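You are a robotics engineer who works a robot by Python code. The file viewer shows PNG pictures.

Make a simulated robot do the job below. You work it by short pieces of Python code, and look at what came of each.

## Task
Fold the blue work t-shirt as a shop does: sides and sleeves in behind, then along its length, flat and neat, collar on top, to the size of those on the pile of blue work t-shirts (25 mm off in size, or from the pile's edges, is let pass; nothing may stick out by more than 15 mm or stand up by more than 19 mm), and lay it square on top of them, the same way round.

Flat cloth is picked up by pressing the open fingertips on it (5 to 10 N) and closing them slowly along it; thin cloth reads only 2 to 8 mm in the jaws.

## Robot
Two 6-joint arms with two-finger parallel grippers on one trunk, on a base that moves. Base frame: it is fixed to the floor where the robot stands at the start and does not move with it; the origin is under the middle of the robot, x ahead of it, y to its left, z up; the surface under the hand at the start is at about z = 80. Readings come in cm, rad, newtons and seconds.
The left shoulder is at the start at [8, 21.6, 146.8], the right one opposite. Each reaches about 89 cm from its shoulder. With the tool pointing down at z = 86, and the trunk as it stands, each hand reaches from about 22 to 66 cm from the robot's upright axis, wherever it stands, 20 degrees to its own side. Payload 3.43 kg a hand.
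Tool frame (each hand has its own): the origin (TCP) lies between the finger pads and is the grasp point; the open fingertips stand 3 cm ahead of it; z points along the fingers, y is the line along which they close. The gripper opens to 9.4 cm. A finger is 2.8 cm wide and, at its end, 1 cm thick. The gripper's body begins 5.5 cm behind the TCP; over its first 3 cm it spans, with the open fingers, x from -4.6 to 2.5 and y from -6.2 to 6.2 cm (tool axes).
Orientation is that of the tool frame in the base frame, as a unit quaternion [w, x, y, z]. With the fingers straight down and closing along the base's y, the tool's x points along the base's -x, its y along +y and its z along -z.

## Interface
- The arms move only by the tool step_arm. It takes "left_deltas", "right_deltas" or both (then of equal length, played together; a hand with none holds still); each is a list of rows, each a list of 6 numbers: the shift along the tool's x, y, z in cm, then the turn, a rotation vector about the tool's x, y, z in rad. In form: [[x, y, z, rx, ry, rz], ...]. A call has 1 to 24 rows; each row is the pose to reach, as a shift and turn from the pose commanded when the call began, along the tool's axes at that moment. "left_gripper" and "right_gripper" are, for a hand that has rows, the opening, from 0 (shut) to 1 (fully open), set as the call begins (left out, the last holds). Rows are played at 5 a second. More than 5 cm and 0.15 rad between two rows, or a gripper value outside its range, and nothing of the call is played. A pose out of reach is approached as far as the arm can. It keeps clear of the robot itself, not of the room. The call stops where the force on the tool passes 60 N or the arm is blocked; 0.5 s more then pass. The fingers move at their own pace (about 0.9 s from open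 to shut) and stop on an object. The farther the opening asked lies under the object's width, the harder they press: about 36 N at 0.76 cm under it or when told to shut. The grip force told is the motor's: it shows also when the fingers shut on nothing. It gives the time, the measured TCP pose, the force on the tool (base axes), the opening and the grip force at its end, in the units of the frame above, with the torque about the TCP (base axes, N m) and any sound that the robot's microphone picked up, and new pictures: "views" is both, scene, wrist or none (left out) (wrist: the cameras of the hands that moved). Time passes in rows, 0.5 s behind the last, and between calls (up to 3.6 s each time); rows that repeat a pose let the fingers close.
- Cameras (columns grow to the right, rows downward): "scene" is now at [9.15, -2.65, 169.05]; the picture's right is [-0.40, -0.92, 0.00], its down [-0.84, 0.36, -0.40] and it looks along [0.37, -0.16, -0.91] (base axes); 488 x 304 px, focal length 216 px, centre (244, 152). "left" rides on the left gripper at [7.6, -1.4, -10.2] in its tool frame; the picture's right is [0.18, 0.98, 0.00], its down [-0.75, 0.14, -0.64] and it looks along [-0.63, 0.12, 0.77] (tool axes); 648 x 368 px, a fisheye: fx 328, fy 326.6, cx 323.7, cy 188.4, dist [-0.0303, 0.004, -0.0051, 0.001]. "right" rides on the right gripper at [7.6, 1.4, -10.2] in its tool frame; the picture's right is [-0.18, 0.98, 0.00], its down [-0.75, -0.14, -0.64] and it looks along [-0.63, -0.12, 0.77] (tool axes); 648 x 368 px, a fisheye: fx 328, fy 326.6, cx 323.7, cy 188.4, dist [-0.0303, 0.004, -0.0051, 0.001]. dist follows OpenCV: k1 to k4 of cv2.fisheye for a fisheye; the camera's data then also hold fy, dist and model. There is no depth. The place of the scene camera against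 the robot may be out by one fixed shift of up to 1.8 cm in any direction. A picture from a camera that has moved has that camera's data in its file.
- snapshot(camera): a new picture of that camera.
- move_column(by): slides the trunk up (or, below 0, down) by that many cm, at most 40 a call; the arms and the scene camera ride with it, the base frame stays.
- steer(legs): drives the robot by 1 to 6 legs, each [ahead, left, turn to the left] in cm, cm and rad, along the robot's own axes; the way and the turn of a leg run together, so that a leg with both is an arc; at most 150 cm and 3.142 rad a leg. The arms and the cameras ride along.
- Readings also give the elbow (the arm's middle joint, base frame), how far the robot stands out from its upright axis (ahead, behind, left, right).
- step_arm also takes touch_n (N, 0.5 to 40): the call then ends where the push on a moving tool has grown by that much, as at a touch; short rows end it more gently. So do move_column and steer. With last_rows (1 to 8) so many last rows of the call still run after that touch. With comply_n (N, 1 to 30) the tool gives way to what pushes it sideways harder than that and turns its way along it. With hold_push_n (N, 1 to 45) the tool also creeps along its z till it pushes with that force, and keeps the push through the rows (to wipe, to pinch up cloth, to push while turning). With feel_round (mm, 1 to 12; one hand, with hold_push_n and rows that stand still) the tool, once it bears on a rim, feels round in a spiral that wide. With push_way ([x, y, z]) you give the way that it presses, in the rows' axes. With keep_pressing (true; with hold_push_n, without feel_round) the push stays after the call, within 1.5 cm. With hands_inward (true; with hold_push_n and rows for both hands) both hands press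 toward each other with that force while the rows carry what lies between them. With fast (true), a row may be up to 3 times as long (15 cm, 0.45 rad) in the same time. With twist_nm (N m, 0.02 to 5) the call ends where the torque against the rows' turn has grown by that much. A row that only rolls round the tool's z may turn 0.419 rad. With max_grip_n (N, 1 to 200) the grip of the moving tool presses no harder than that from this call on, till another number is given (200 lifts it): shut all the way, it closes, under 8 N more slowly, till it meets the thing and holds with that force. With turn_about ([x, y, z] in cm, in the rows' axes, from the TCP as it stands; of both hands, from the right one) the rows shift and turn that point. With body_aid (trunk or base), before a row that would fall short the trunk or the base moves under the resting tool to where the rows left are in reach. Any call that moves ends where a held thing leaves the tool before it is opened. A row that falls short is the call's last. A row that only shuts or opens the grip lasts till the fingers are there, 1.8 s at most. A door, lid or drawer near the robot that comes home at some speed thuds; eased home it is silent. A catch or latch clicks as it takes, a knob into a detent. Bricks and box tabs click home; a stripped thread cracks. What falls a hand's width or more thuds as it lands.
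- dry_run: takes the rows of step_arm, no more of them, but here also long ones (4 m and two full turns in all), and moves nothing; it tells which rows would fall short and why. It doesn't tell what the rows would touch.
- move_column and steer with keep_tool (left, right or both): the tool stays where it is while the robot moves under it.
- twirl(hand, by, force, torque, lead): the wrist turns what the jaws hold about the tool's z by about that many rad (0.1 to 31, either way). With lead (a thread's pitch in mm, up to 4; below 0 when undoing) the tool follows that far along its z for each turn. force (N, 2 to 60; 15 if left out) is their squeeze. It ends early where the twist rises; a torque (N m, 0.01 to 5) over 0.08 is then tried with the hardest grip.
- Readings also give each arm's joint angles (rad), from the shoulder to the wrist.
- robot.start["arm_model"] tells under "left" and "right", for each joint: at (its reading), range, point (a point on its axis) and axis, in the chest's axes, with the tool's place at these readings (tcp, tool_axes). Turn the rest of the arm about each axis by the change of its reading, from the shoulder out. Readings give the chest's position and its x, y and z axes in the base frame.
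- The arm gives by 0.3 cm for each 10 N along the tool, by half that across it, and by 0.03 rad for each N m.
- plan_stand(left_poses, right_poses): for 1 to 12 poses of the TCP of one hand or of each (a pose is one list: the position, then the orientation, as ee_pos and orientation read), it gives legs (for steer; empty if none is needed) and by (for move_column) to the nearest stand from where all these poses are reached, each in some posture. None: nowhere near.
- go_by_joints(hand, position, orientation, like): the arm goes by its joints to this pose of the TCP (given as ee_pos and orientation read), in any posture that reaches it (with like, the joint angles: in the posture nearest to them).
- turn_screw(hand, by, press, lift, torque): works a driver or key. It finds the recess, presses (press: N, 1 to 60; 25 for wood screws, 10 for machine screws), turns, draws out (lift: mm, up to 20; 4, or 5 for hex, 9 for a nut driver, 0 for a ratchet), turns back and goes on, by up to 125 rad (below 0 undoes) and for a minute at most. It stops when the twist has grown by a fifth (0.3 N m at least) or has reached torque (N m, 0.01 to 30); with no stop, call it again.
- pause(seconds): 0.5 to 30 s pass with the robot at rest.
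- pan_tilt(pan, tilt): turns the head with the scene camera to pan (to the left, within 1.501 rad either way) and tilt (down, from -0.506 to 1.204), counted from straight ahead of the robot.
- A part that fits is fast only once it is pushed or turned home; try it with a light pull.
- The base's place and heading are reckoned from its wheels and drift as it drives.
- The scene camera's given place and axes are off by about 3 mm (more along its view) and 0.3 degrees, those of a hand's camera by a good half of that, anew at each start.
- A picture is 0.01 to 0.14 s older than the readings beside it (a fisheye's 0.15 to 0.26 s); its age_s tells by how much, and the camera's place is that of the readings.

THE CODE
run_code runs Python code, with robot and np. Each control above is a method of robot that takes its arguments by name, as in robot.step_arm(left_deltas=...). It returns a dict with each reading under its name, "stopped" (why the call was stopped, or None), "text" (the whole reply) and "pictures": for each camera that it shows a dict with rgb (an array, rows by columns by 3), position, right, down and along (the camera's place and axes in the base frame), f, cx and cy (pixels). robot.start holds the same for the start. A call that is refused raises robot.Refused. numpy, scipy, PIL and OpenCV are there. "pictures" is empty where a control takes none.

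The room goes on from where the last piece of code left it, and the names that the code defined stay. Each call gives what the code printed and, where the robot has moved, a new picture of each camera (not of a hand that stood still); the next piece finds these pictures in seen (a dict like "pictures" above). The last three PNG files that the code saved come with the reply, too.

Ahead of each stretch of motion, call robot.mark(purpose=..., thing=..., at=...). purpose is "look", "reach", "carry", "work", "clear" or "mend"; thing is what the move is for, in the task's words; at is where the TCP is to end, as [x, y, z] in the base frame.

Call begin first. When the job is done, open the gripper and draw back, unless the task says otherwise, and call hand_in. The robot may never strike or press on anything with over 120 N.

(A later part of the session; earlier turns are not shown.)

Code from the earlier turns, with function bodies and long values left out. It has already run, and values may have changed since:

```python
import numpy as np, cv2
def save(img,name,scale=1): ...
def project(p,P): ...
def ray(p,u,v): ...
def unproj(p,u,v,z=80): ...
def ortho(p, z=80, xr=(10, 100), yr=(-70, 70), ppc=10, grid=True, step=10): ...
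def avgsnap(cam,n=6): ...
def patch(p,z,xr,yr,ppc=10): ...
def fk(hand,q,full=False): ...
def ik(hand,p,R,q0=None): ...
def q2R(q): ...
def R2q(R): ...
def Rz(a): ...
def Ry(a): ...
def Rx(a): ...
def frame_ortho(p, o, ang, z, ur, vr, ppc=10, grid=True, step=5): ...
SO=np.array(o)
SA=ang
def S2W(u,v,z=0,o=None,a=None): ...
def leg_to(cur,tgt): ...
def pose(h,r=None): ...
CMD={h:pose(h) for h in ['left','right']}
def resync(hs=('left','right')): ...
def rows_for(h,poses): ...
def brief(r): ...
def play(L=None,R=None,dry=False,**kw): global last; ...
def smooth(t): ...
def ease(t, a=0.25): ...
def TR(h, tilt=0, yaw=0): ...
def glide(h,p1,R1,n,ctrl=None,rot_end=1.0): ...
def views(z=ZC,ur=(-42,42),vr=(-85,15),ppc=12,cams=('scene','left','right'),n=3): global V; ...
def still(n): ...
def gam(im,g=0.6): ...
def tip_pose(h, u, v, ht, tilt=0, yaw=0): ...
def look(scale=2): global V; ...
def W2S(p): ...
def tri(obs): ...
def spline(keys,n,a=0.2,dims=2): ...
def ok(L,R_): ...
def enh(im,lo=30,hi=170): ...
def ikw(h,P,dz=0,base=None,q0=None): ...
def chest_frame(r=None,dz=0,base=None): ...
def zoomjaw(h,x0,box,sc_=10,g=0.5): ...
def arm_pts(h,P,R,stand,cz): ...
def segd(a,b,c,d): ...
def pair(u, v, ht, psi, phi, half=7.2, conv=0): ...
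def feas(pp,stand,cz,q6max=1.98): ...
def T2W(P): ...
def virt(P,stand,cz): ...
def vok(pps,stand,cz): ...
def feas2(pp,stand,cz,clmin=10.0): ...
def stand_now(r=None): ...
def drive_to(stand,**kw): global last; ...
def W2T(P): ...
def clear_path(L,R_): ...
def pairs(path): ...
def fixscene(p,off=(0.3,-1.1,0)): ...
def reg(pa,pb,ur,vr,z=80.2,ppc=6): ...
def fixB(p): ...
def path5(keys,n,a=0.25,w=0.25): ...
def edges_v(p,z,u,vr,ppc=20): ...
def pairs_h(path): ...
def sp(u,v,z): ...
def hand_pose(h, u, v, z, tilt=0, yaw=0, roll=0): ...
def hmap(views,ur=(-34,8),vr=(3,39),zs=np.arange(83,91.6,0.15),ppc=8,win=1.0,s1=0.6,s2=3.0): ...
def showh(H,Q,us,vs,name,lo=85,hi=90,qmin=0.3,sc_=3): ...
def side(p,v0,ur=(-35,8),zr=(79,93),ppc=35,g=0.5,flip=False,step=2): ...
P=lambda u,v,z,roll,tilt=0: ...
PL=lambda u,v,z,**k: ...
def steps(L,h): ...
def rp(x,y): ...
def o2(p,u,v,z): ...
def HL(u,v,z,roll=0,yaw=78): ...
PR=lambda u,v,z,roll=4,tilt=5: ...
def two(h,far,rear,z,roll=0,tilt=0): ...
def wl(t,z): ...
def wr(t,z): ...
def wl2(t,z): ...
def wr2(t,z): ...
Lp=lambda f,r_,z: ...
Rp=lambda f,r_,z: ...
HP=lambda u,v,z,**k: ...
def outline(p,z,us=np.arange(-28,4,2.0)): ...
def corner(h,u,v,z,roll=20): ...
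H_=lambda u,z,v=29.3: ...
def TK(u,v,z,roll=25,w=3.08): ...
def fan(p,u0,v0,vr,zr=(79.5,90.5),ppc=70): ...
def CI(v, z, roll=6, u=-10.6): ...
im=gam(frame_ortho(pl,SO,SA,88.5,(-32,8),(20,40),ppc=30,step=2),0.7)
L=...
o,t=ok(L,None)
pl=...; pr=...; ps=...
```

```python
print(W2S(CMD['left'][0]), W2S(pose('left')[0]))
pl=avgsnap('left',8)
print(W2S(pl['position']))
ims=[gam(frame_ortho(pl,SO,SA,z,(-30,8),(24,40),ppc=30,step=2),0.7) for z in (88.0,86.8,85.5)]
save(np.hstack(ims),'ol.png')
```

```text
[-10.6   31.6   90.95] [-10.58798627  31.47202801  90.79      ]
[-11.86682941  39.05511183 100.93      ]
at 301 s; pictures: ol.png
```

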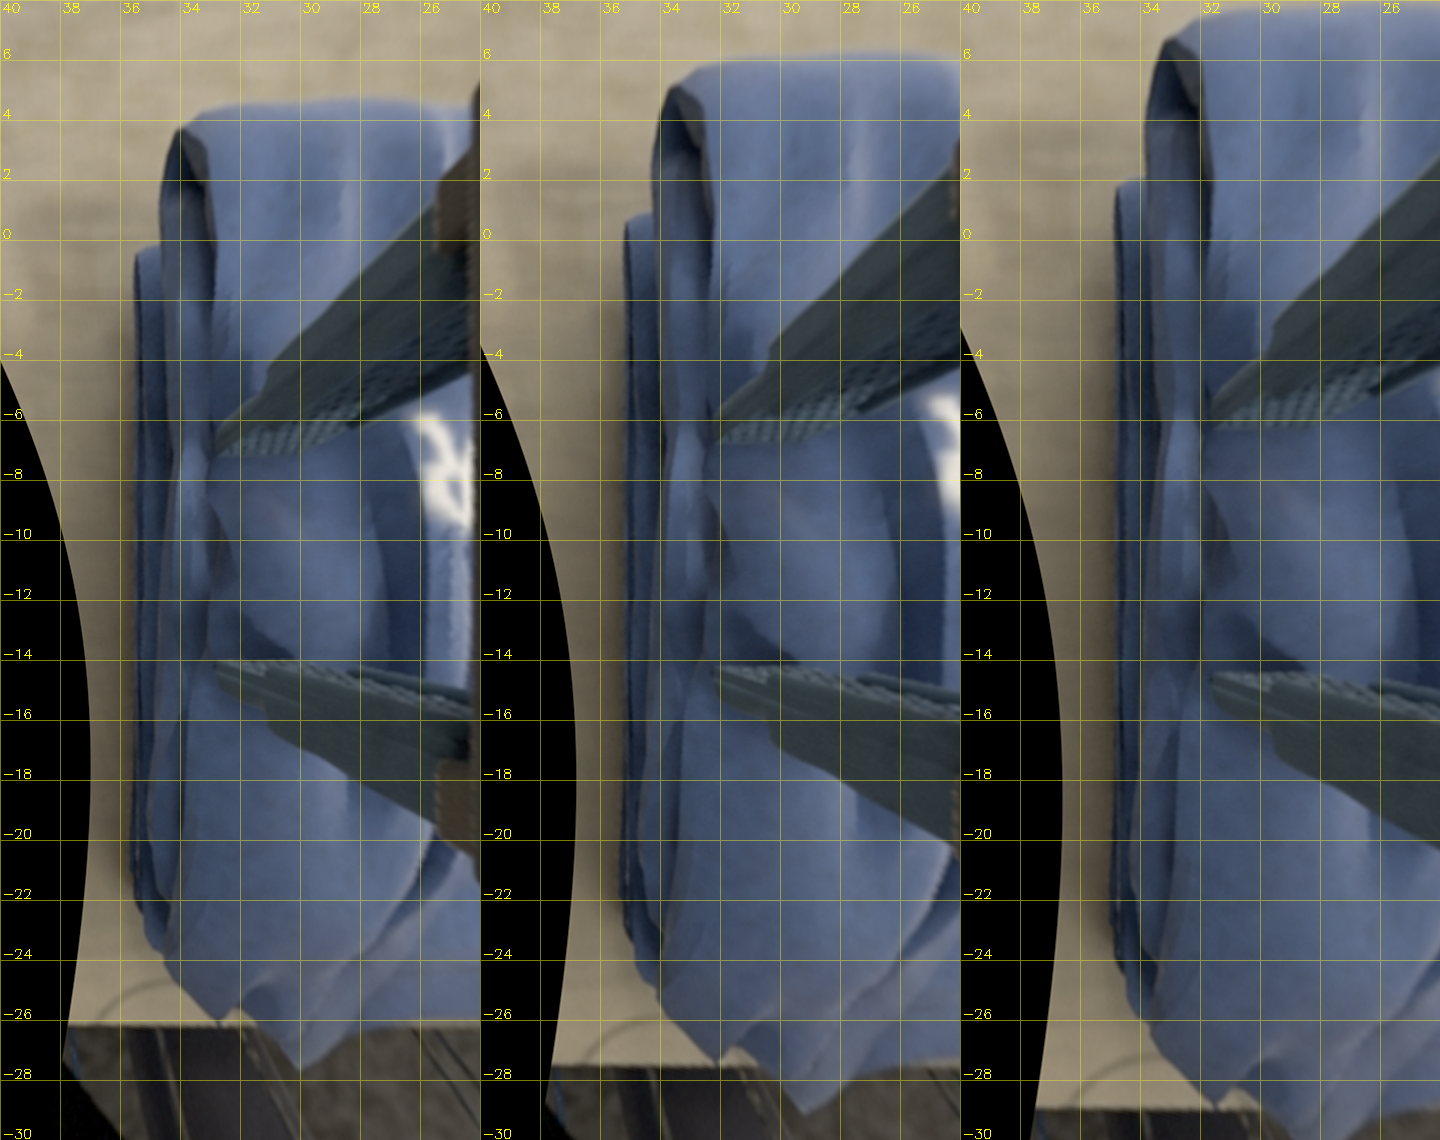

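```python
L=[HP(-10.6,31.9,88.1),HP(-10.6,32.0,88.9),HP(-10.6,31.7,90.0),HP(-10.6,30.7,90.6),HP(-10.6,29.6,90.3),HP(-10.6,29.1,89.4),HP(-10.6,29.1,88.5),HP(-10.6,29.4,88.05),HP(-10.6,30.0,87.95),HP(-10.6,30.6,87.95),HP(-10.6,31.1,87.95)]
o,t=ok(L,None);print(o,steps(L,'left'))
if o:
    robot.mark(purpose='work',thing='blue work t-shirt (smooth the chest flat)',at=list(map(float,L[-1][0])))
    play(L)
    ps=fixscene(avgsnap('scene',8)); save(gam(frame_ortho(ps,SO,SA,87.5,(-35,8),(0,42),ppc=24,step=2),0.7),'os.png')
    pr=avgsnap('right',5); save(np.vstack([side(pr,6.3,zr=(83,93)),side(pr,30,zr=(85,93))]),'side.png')
    pl=avgsnap('left',8)
    save(np.hstack([gam(frame_ortho(pl,SO,SA,z,(-30,8),(24,40),ppc=30,step=2),0.7) for z in (88.0,86.8)]),'ol.png')
else: print(t)
```

```text
True (np.float64(1.17), np.float64(0.0))
t 306.9 stopped None
  left uvz [-10.58  30.96  90.78] F [ 0.7 -2.1  1.5] w 6.78 g 0.1 q [-0.195, 0.162, 0.0, 1.571, 0.007, -1.735, -1.372]
  right uvz [-19.19  -2.84  89.17] F [ 0.8 -1.2 -1.7] w 4.45 g 0.0 q [0.428, 0.003, 0.0, 1.484, 0.806, -1.833, -1.918]
  chest [14.81, 39.39, 144.97]
at 307 s; pictures: scene, left, os.png, side.png, ol.png
```

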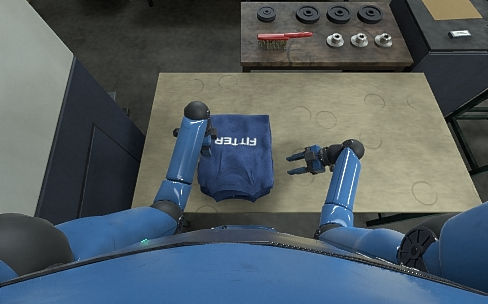

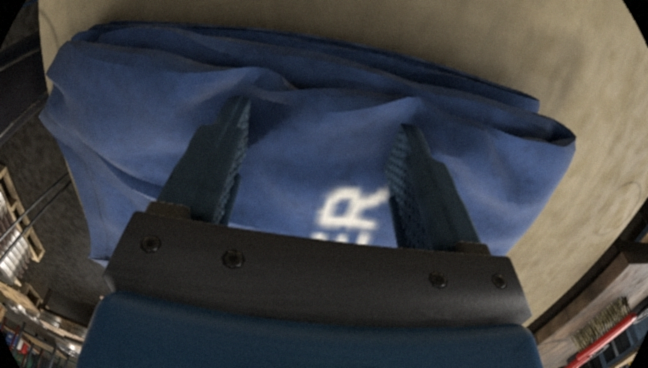

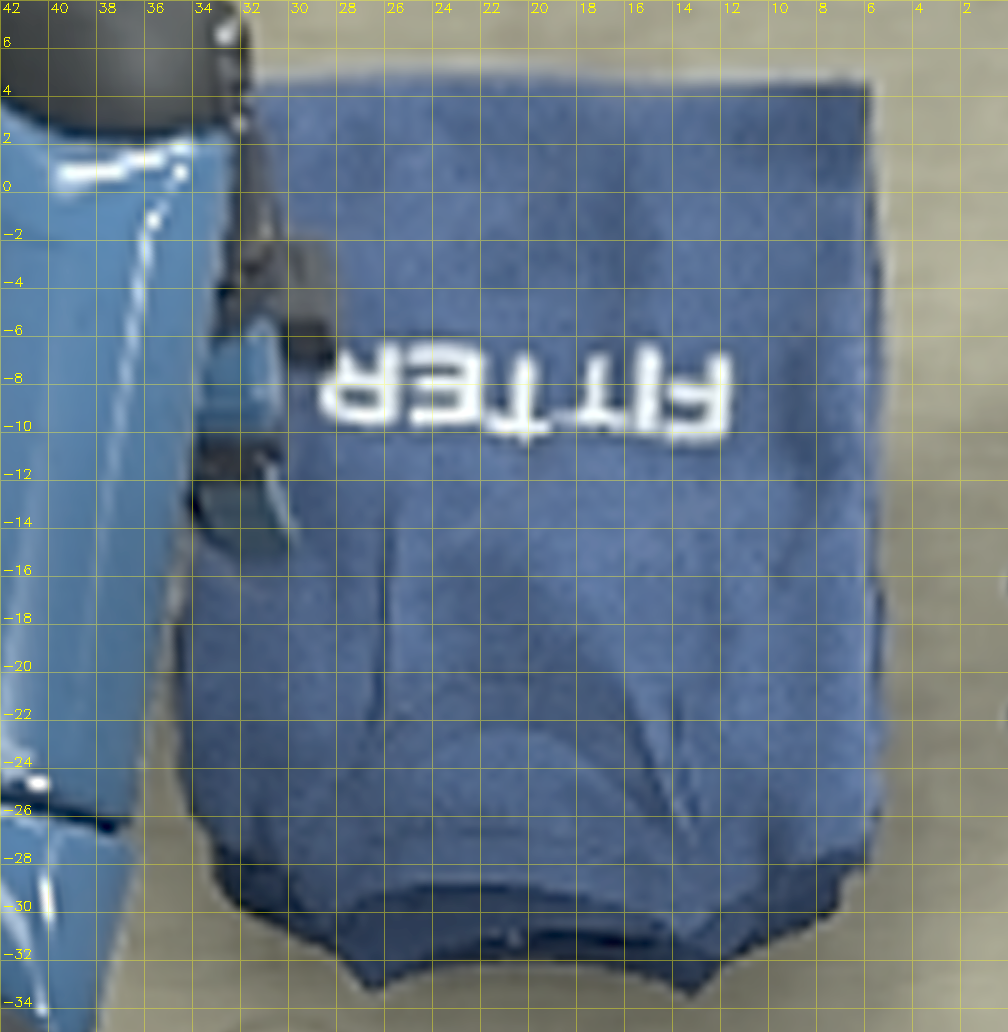

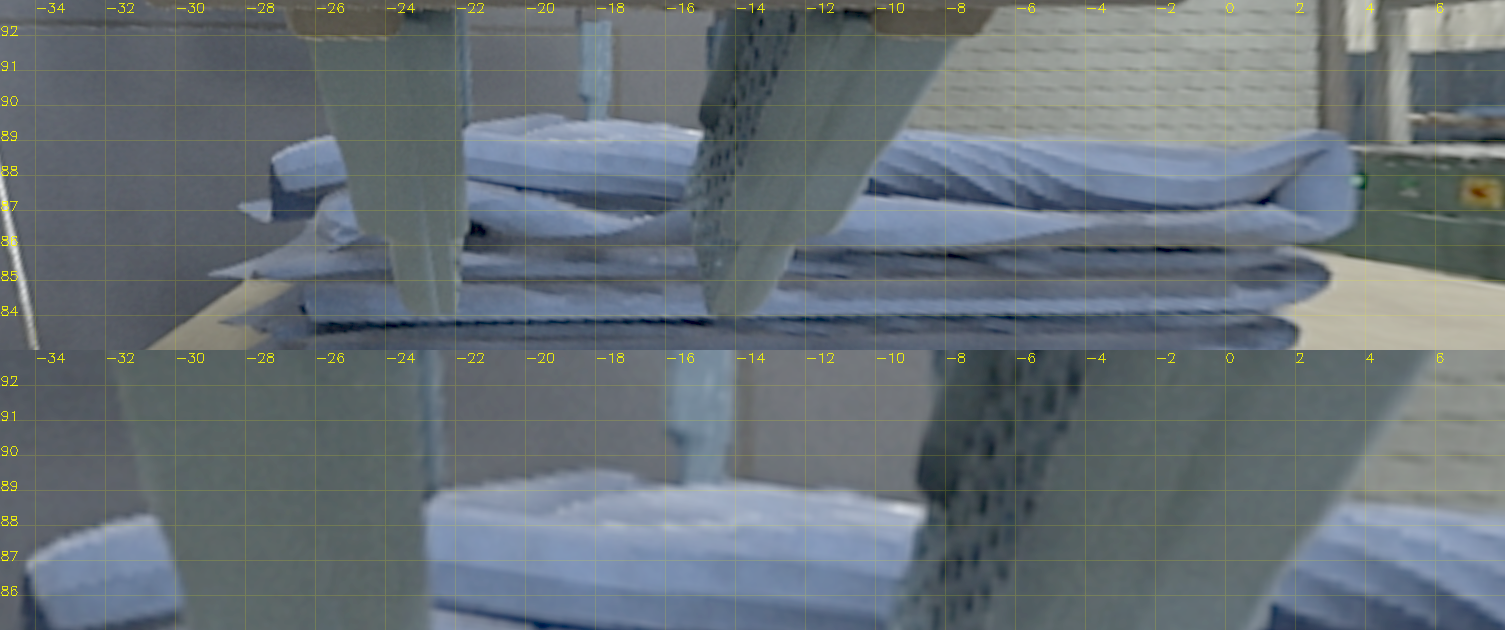

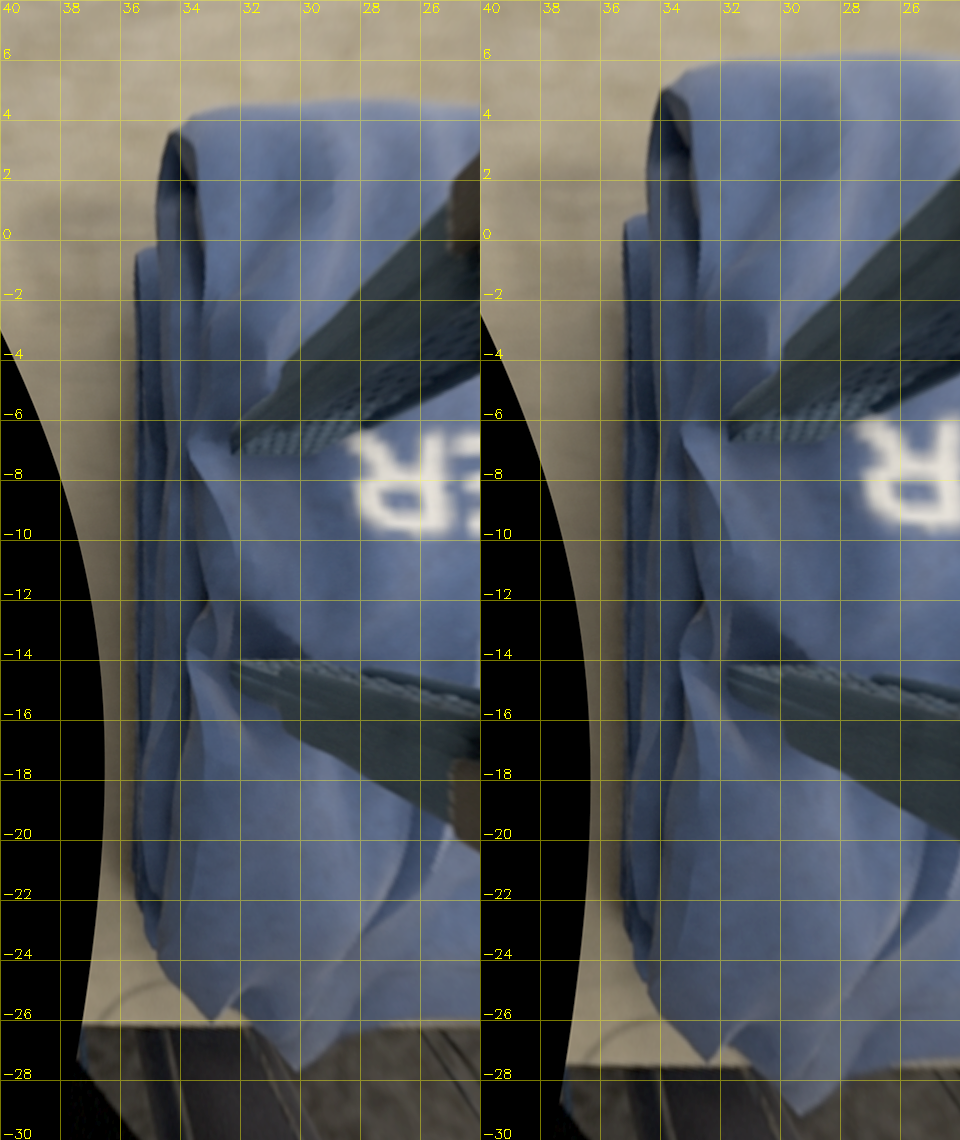

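```python
L=[HP(-10.6,31.3,88.2),HP(-10.6,31.4,89.0),HP(-10.7,31.4,90.0),HP(-11.3,31.3,91.2),HP(-12.6,31.2,92.1),HP(-14.2,31.1,92.5),HP(-15.4,31.0,92.6),HP(-15.8,31.0,92.6)]
R_=[CMD['right']]*len(L)
o,t=ok(L,R_);print(o,steps(L,'left'))
if o:
    robot.mark(purpose='clear',thing='blue work t-shirt',at=list(map(float,L[-1][0])))
    play(L,R_,right_gripper=1.0)
    ps=fixscene(avgsnap('scene',8)); save(gam(frame_ortho(ps,SO,SA,87.5,(-35,8),(0,42),ppc=24,step=2),0.7),'os.png')
    pr=avgsnap('right',5); save(np.vstack([side(pr,6.3,zr=(83,93)),side(pr,26,zr=(85,93)),side(pr,33,zr=(85,93))]),'side.png')
    pl=avgsnap('left',8); save(cv2.resize(gam(pl['rgb'],0.7)[0:300,0:648],None,fx=2.4,fy=2.4,interpolation=cv2.INTER_CUBIC),'l.png')
    print(W2S(pr['position']))
else: print(t)
```

```text
True (np.float64(1.65), np.float64(0.0))
t 309.0 stopped None
  left uvz [-15.77  30.91  95.42] F [ 2.  -0.6  1.1] w 6.78 g 0.2 q [-0.227, 0.04, 0.0, 1.868, 0.005, -1.909, -1.34]
  right uvz [-19.15  -2.86  89.18] F [ 0.5 -2.9 -0.2] w 9.4 g 0.1 q [0.428, 0.005, 0.0, 1.482, 0.806, -1.833, -1.918]
  chest [14.81, 39.39, 144.97]
[-20.7332839  -15.59547815  89.93      ]
at 309 s; pictures: scene, right, left, os.png, side.png, l.png
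```

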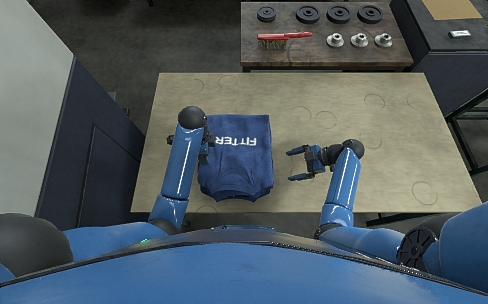

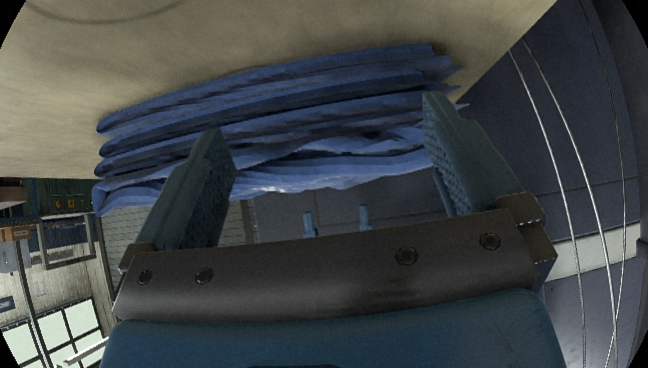

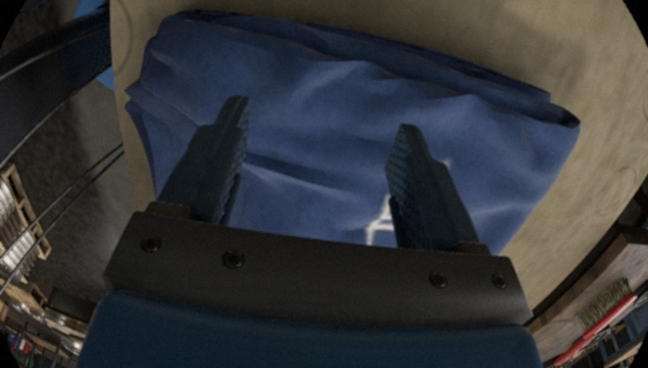

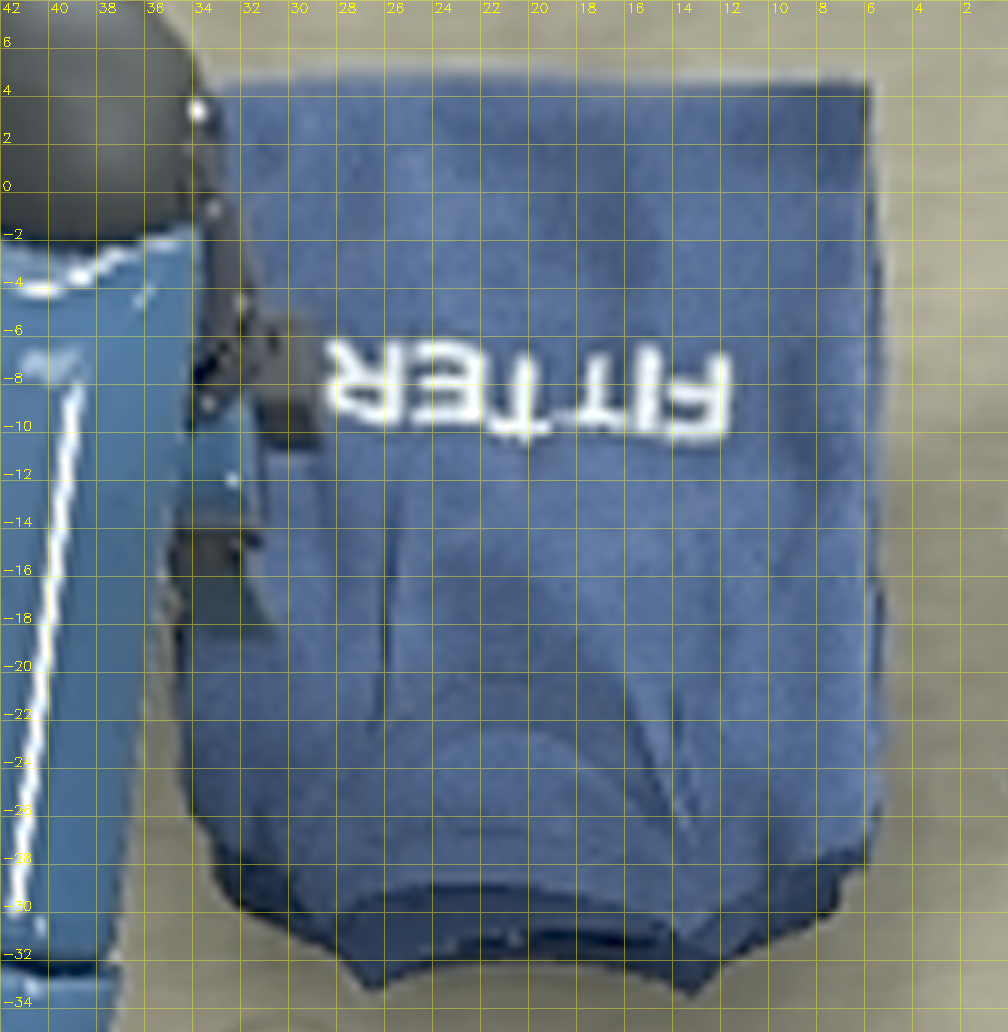

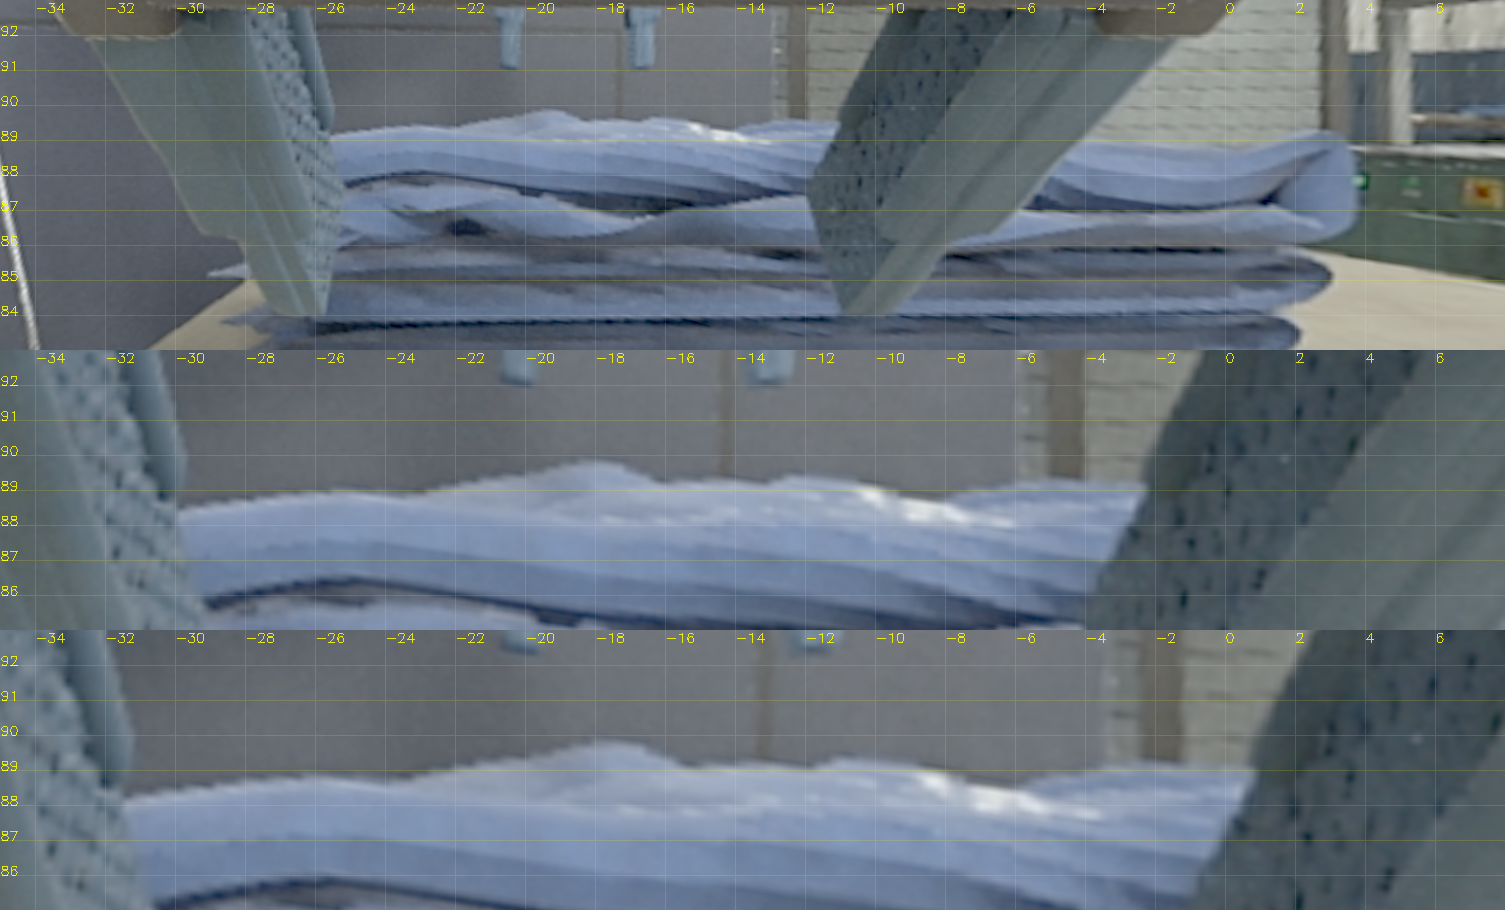

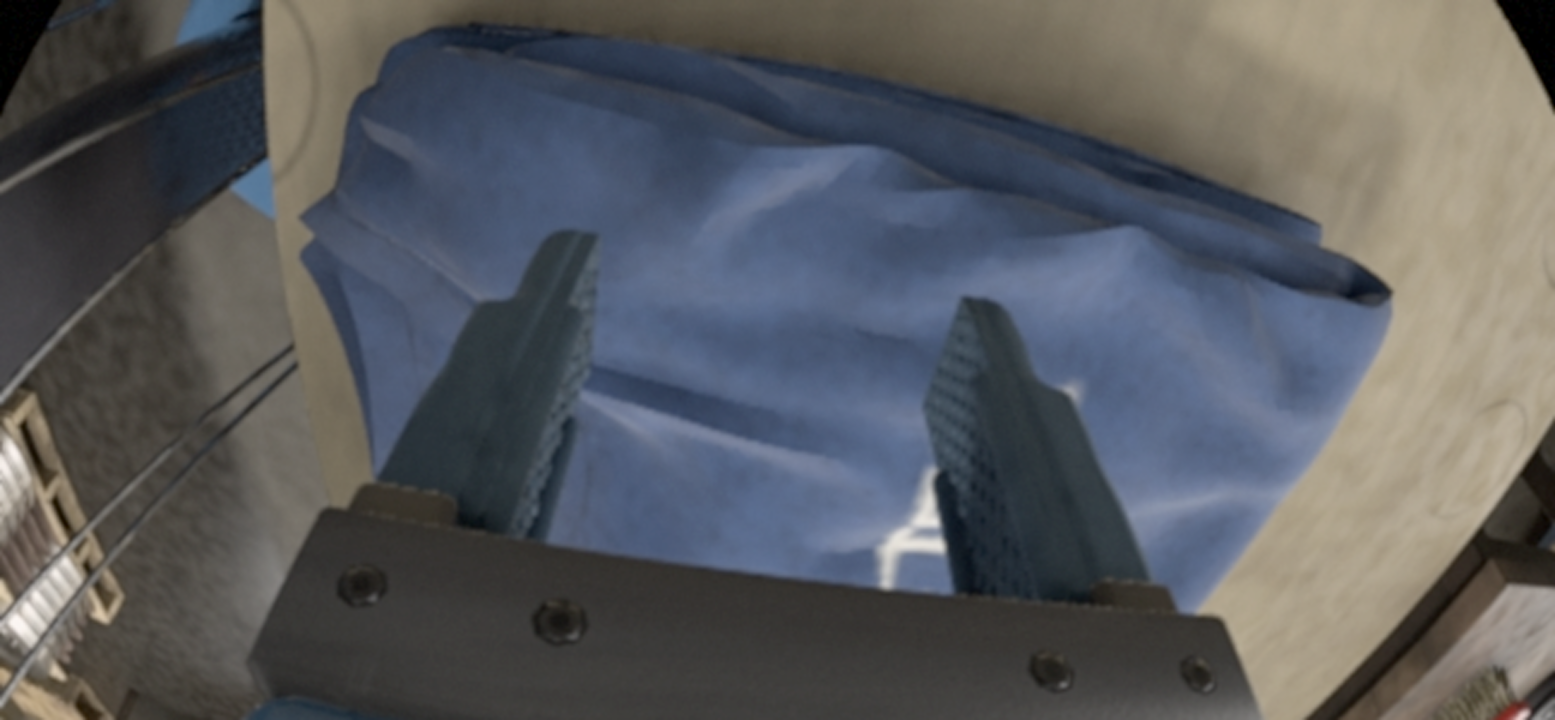

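```python
pl=avgsnap('left',12)
def enh(im):
    g=im.astype(np.float32).mean(2);lo,hi=np.percentile(g[g>20],[2,90]);return np.clip((im.astype(np.float32)-lo*0.9)/(hi-lo*0.9)*200,0,255).astype(np.uint8)
save(np.hstack([enh(frame_ortho(pl,SO,SA,z,(-32,8),(20,38),ppc=30,step=2)) for z in (89.3,88.0)]),'ol.png')
print(W2S(pl['position']))
```

```text
[-17.04950116  38.52974189 105.56      ]
at 309 s; pictures: ol.png
```

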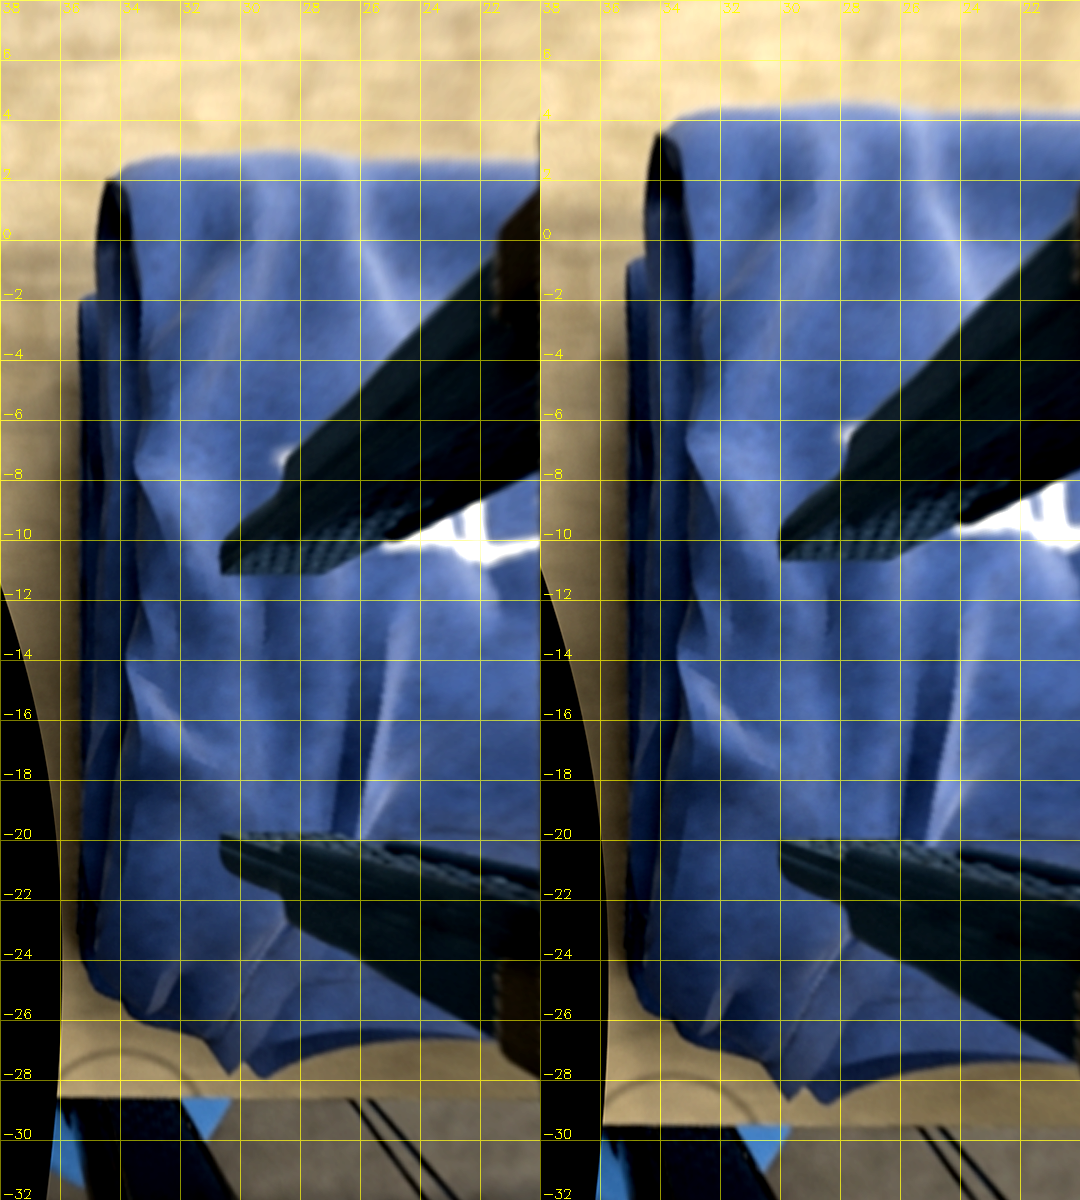

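```python
uc=-14.6
L=[HP(-15.4,30.9,92.2),HP(-14.9,30.8,91.2),HP(uc,30.7,90.0),HP(uc,30.7,89.0),HP(uc,30.7,88.3),HP(uc,30.9,87.8),HP(uc,31.3,87.6),HP(uc,31.7,87.55),HP(uc,32.0,87.55),HP(uc,32.1,87.7),HP(uc,32.2,88.3),HP(uc,32.2,89.2),HP(uc,32.2,90.5),HP(uc,32.3,91.8),HP(uc,32.4,92.4)]
o,t=ok(L,None);print(o,steps(L,'left'))
def check():
    global ps,pr,pl
    ps=fixscene(avgsnap('scene',8)); save(gam(frame_ortho(ps,SO,SA,87.5,(-35,8),(0,42),ppc=24,step=2),0.7),'os.png')
    pr=avgsnap('right',5); save(np.vstack([side(pr,6.3,zr=(83,93)),side(pr,26,zr=(85,93)),side(pr,33,zr=(85,93))]),'side.png')
    pl=avgsnap('left',8); save(np.hstack([enh(frame_ortho(pl,SO,SA,z,(-32,8),(20,38),ppc=30,step=2)) for z in (88.5,86.8)]),'ol.png')
if o:
    robot.mark(purpose='work',thing='blue work t-shirt (pat the left side fold flat)',at=list(map(float,L[8][0])))
    play(L); check()
else: print(t)
```

```text
True (np.float64(1.3), np.float64(0.0))
t 312.3 stopped None
  left uvz [-14.58  32.27  95.23] F [ 1.1 -0.  -0.5] w 6.78 g 0.0 q [-0.183, 0.063, 0.0, 1.834, 0.005, -1.899, -1.384]
  right uvz [-19.15  -2.85  89.18] F [ 0.5 -3.  -0.2] w 9.4 g 0.1 q [0.428, 0.005, 0.0, 1.482, 0.806, -1.833, -1.918]
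  chest [14.81, 39.4, 144.97]
at 312 s; pictures: scene, left, os.png, side.png, ol.png
```

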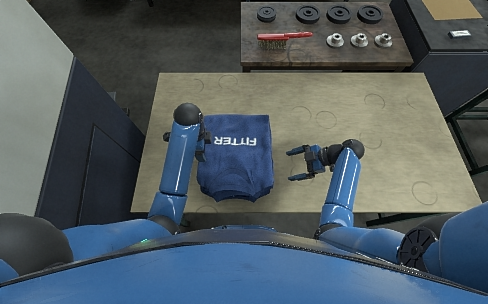

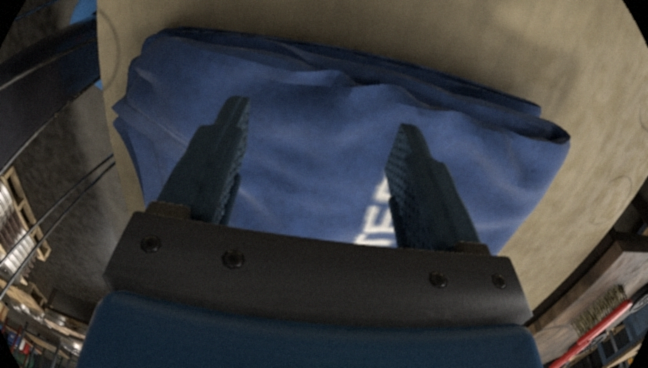

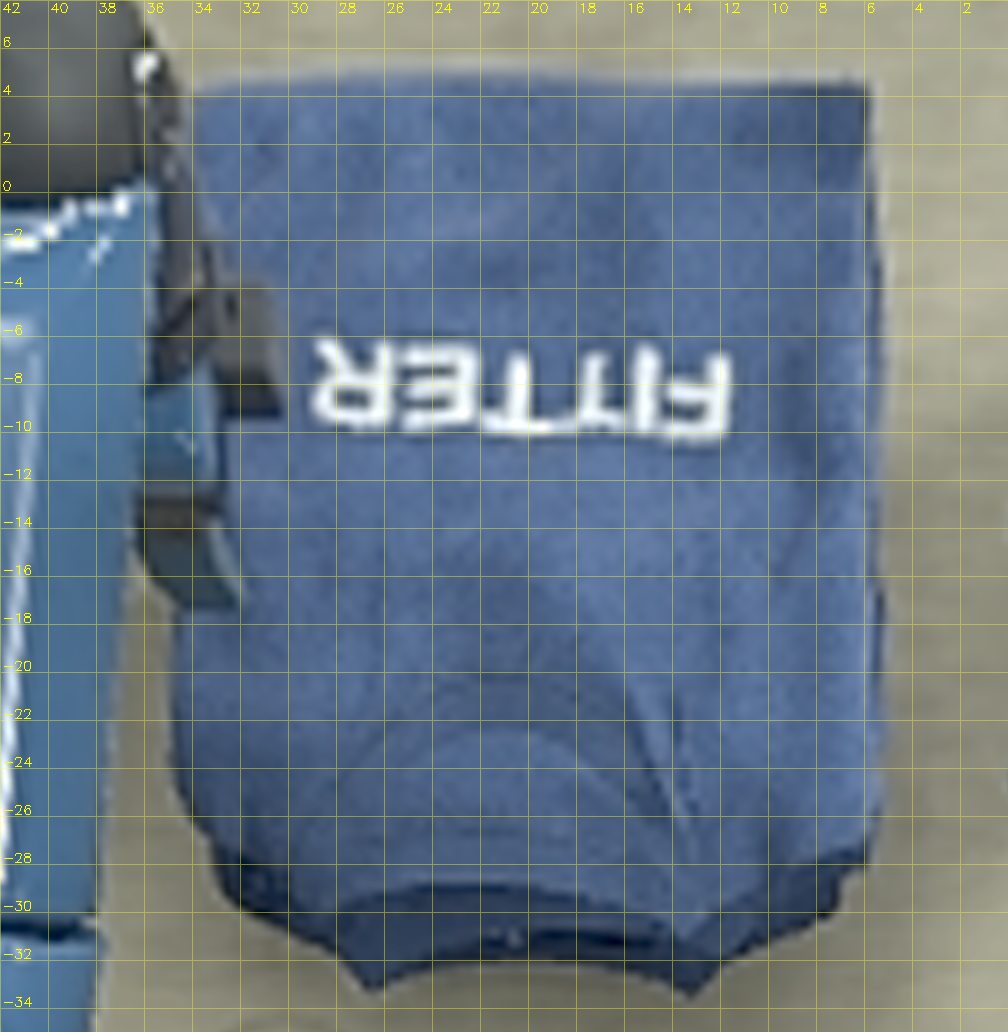

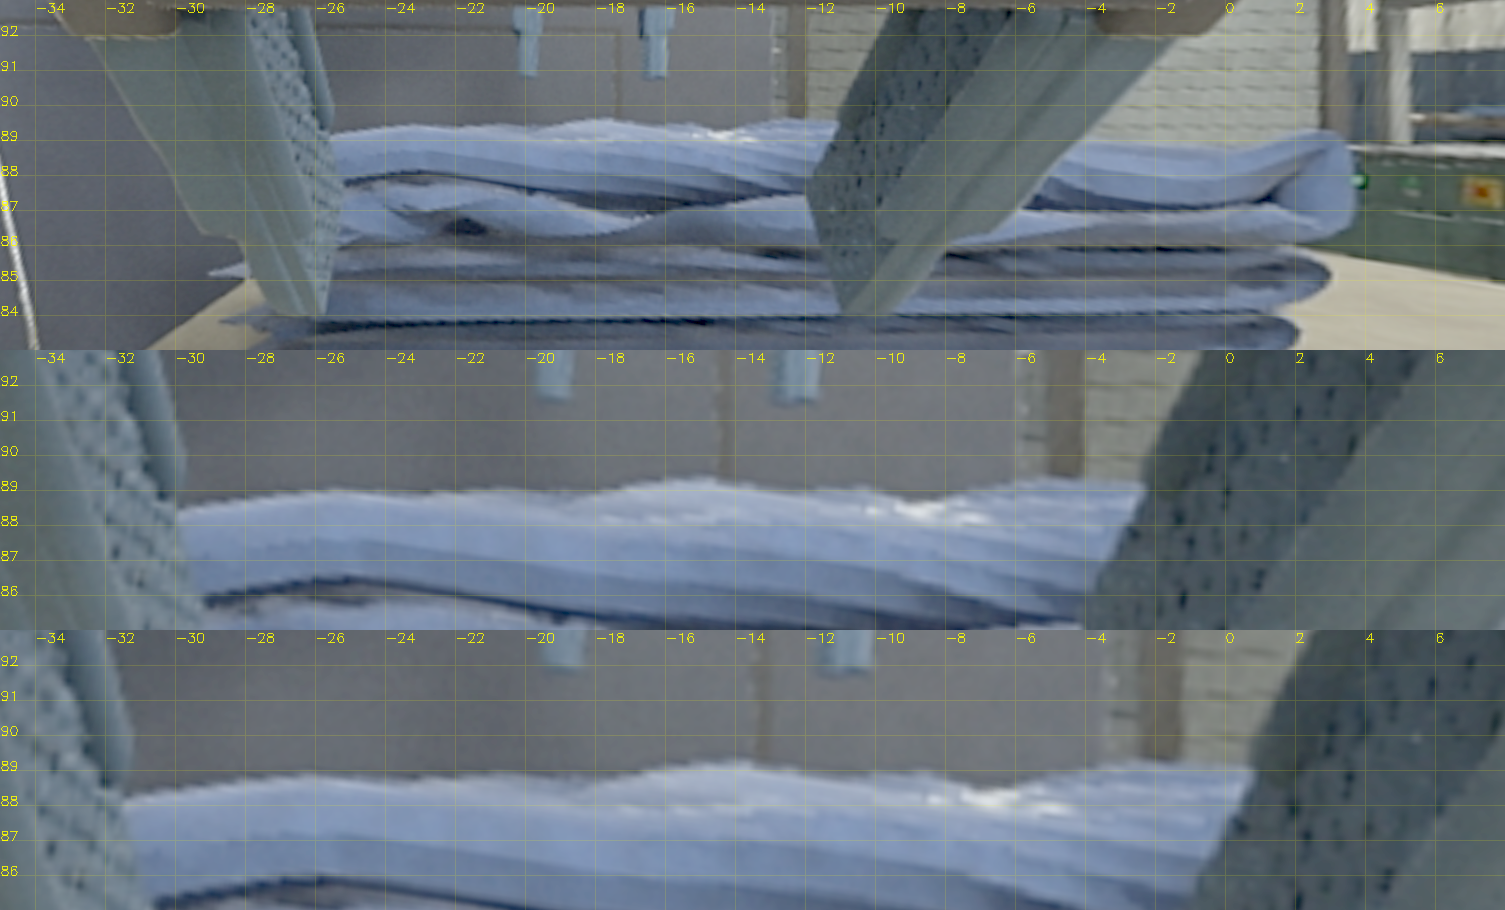

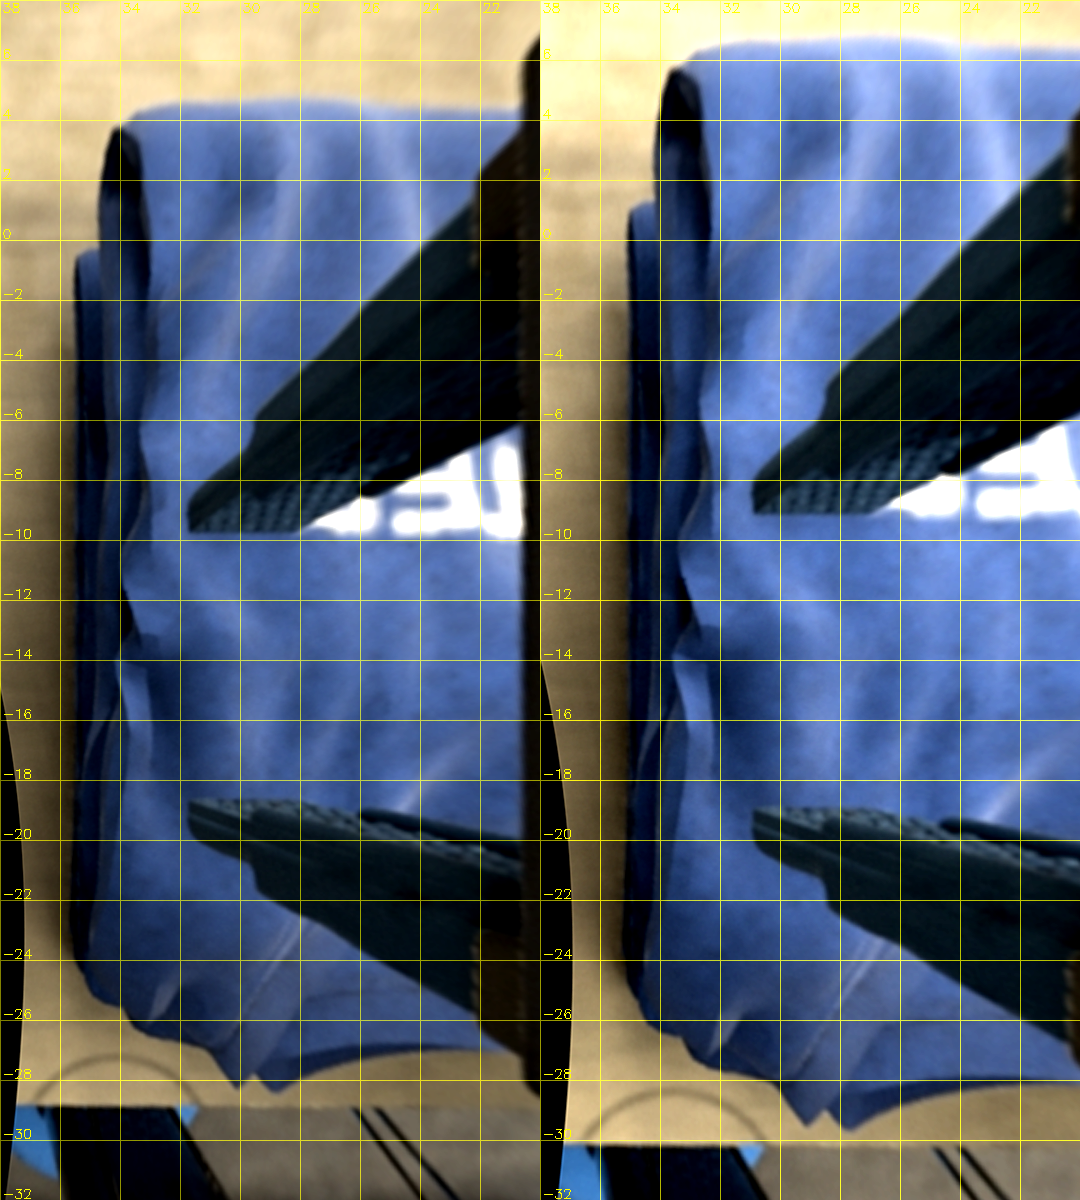

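```python
ps=fixscene(avgsnap('scene',16))
print(W2S(ps['position']))
np.set_printoptions(precision=2,suppress=True)
for z in (87.0,88.3):
    o_=outline(ps,z,us=np.arange(-28,4.1,2.0));print(z);print(np.c_[o_,o_[:,2]-o_[:,1]])
pl=avgsnap('left',12);print(W2S(pl['position']))
save(np.hstack([enh(frame_ortho(pl,SO,SA,z,(-30,-8),(30,38),ppc=55,step=1)) for z in (88.0,86.5,85.0)]),'ol.png')
save(gam(frame_ortho(ps,SO,SA,88,(-35,-10),(26,40),ppc=45,step=1),0.7),'os.png')
```

```text
[-49.1833406   16.62628784 167.25      ]
87.0
[[-28.     5.8   33.1   27.3 ]
 [-26.     5.25  34.1   28.85]
 [-24.     5.7   34.75  29.05]
 [-22.     5.05  34.85  29.8 ]
 [-20.     5.2   38.4   33.2 ]
 [-18.     5.1   34.8   29.7 ]
 [-16.     5.25  35.45  30.2 ]
 [-14.     5.35  36.4   31.05]
 [-12.     5.6   36.35  30.75]
 [-10.     5.6   36.55  30.95]
 [ -8.     5.2   36.25  31.05]
 [ -6.     5.2   35.9   30.7 ]
 [ -4.     5.15  35.65  30.5 ]
 [ -2.     5.35  38.45  33.1 ]
 [  0.     5.5   35.6   30.1 ]
 [  2.     5.75  37.65  31.9 ]
 [  4.     5.7   37.7   32.  ]]
88.3
[[-28.     5.9   32.95  27.05]
 [-26.     5.35  33.95  28.6 ]
 [-24.     5.75  34.55  28.8 ]
 [-22.     5.25  34.6   29.35]
 [-20.     5.35  37.95  32.6 ]
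 [-18.     5.2   34.5   29.3 ]
 [-16.     5.55  35.5   29.95]
 [-14.     5.5   36.2   30.7 ]
 [-12.     5.75  36.05  30.3 ]
 [-10.     5.65  35.75  30.1 ]
 [ -8.     5.3   35.6   30.3 ]
 [ -6.     5.35  35.45  30.1 ]
 [ -4.     5.35  37.9   32.55]
 [ -2.     5.6   38.35  32.75]
 [  0.     5.7   38.1   32.4 ]
 [  2.     5.9   37.65  31.75]
 [  4.     5.95  37.55  31.6 ]]
[-15.87  39.9  105.35]
at 312 s; pictures: ol.png, os.png
```

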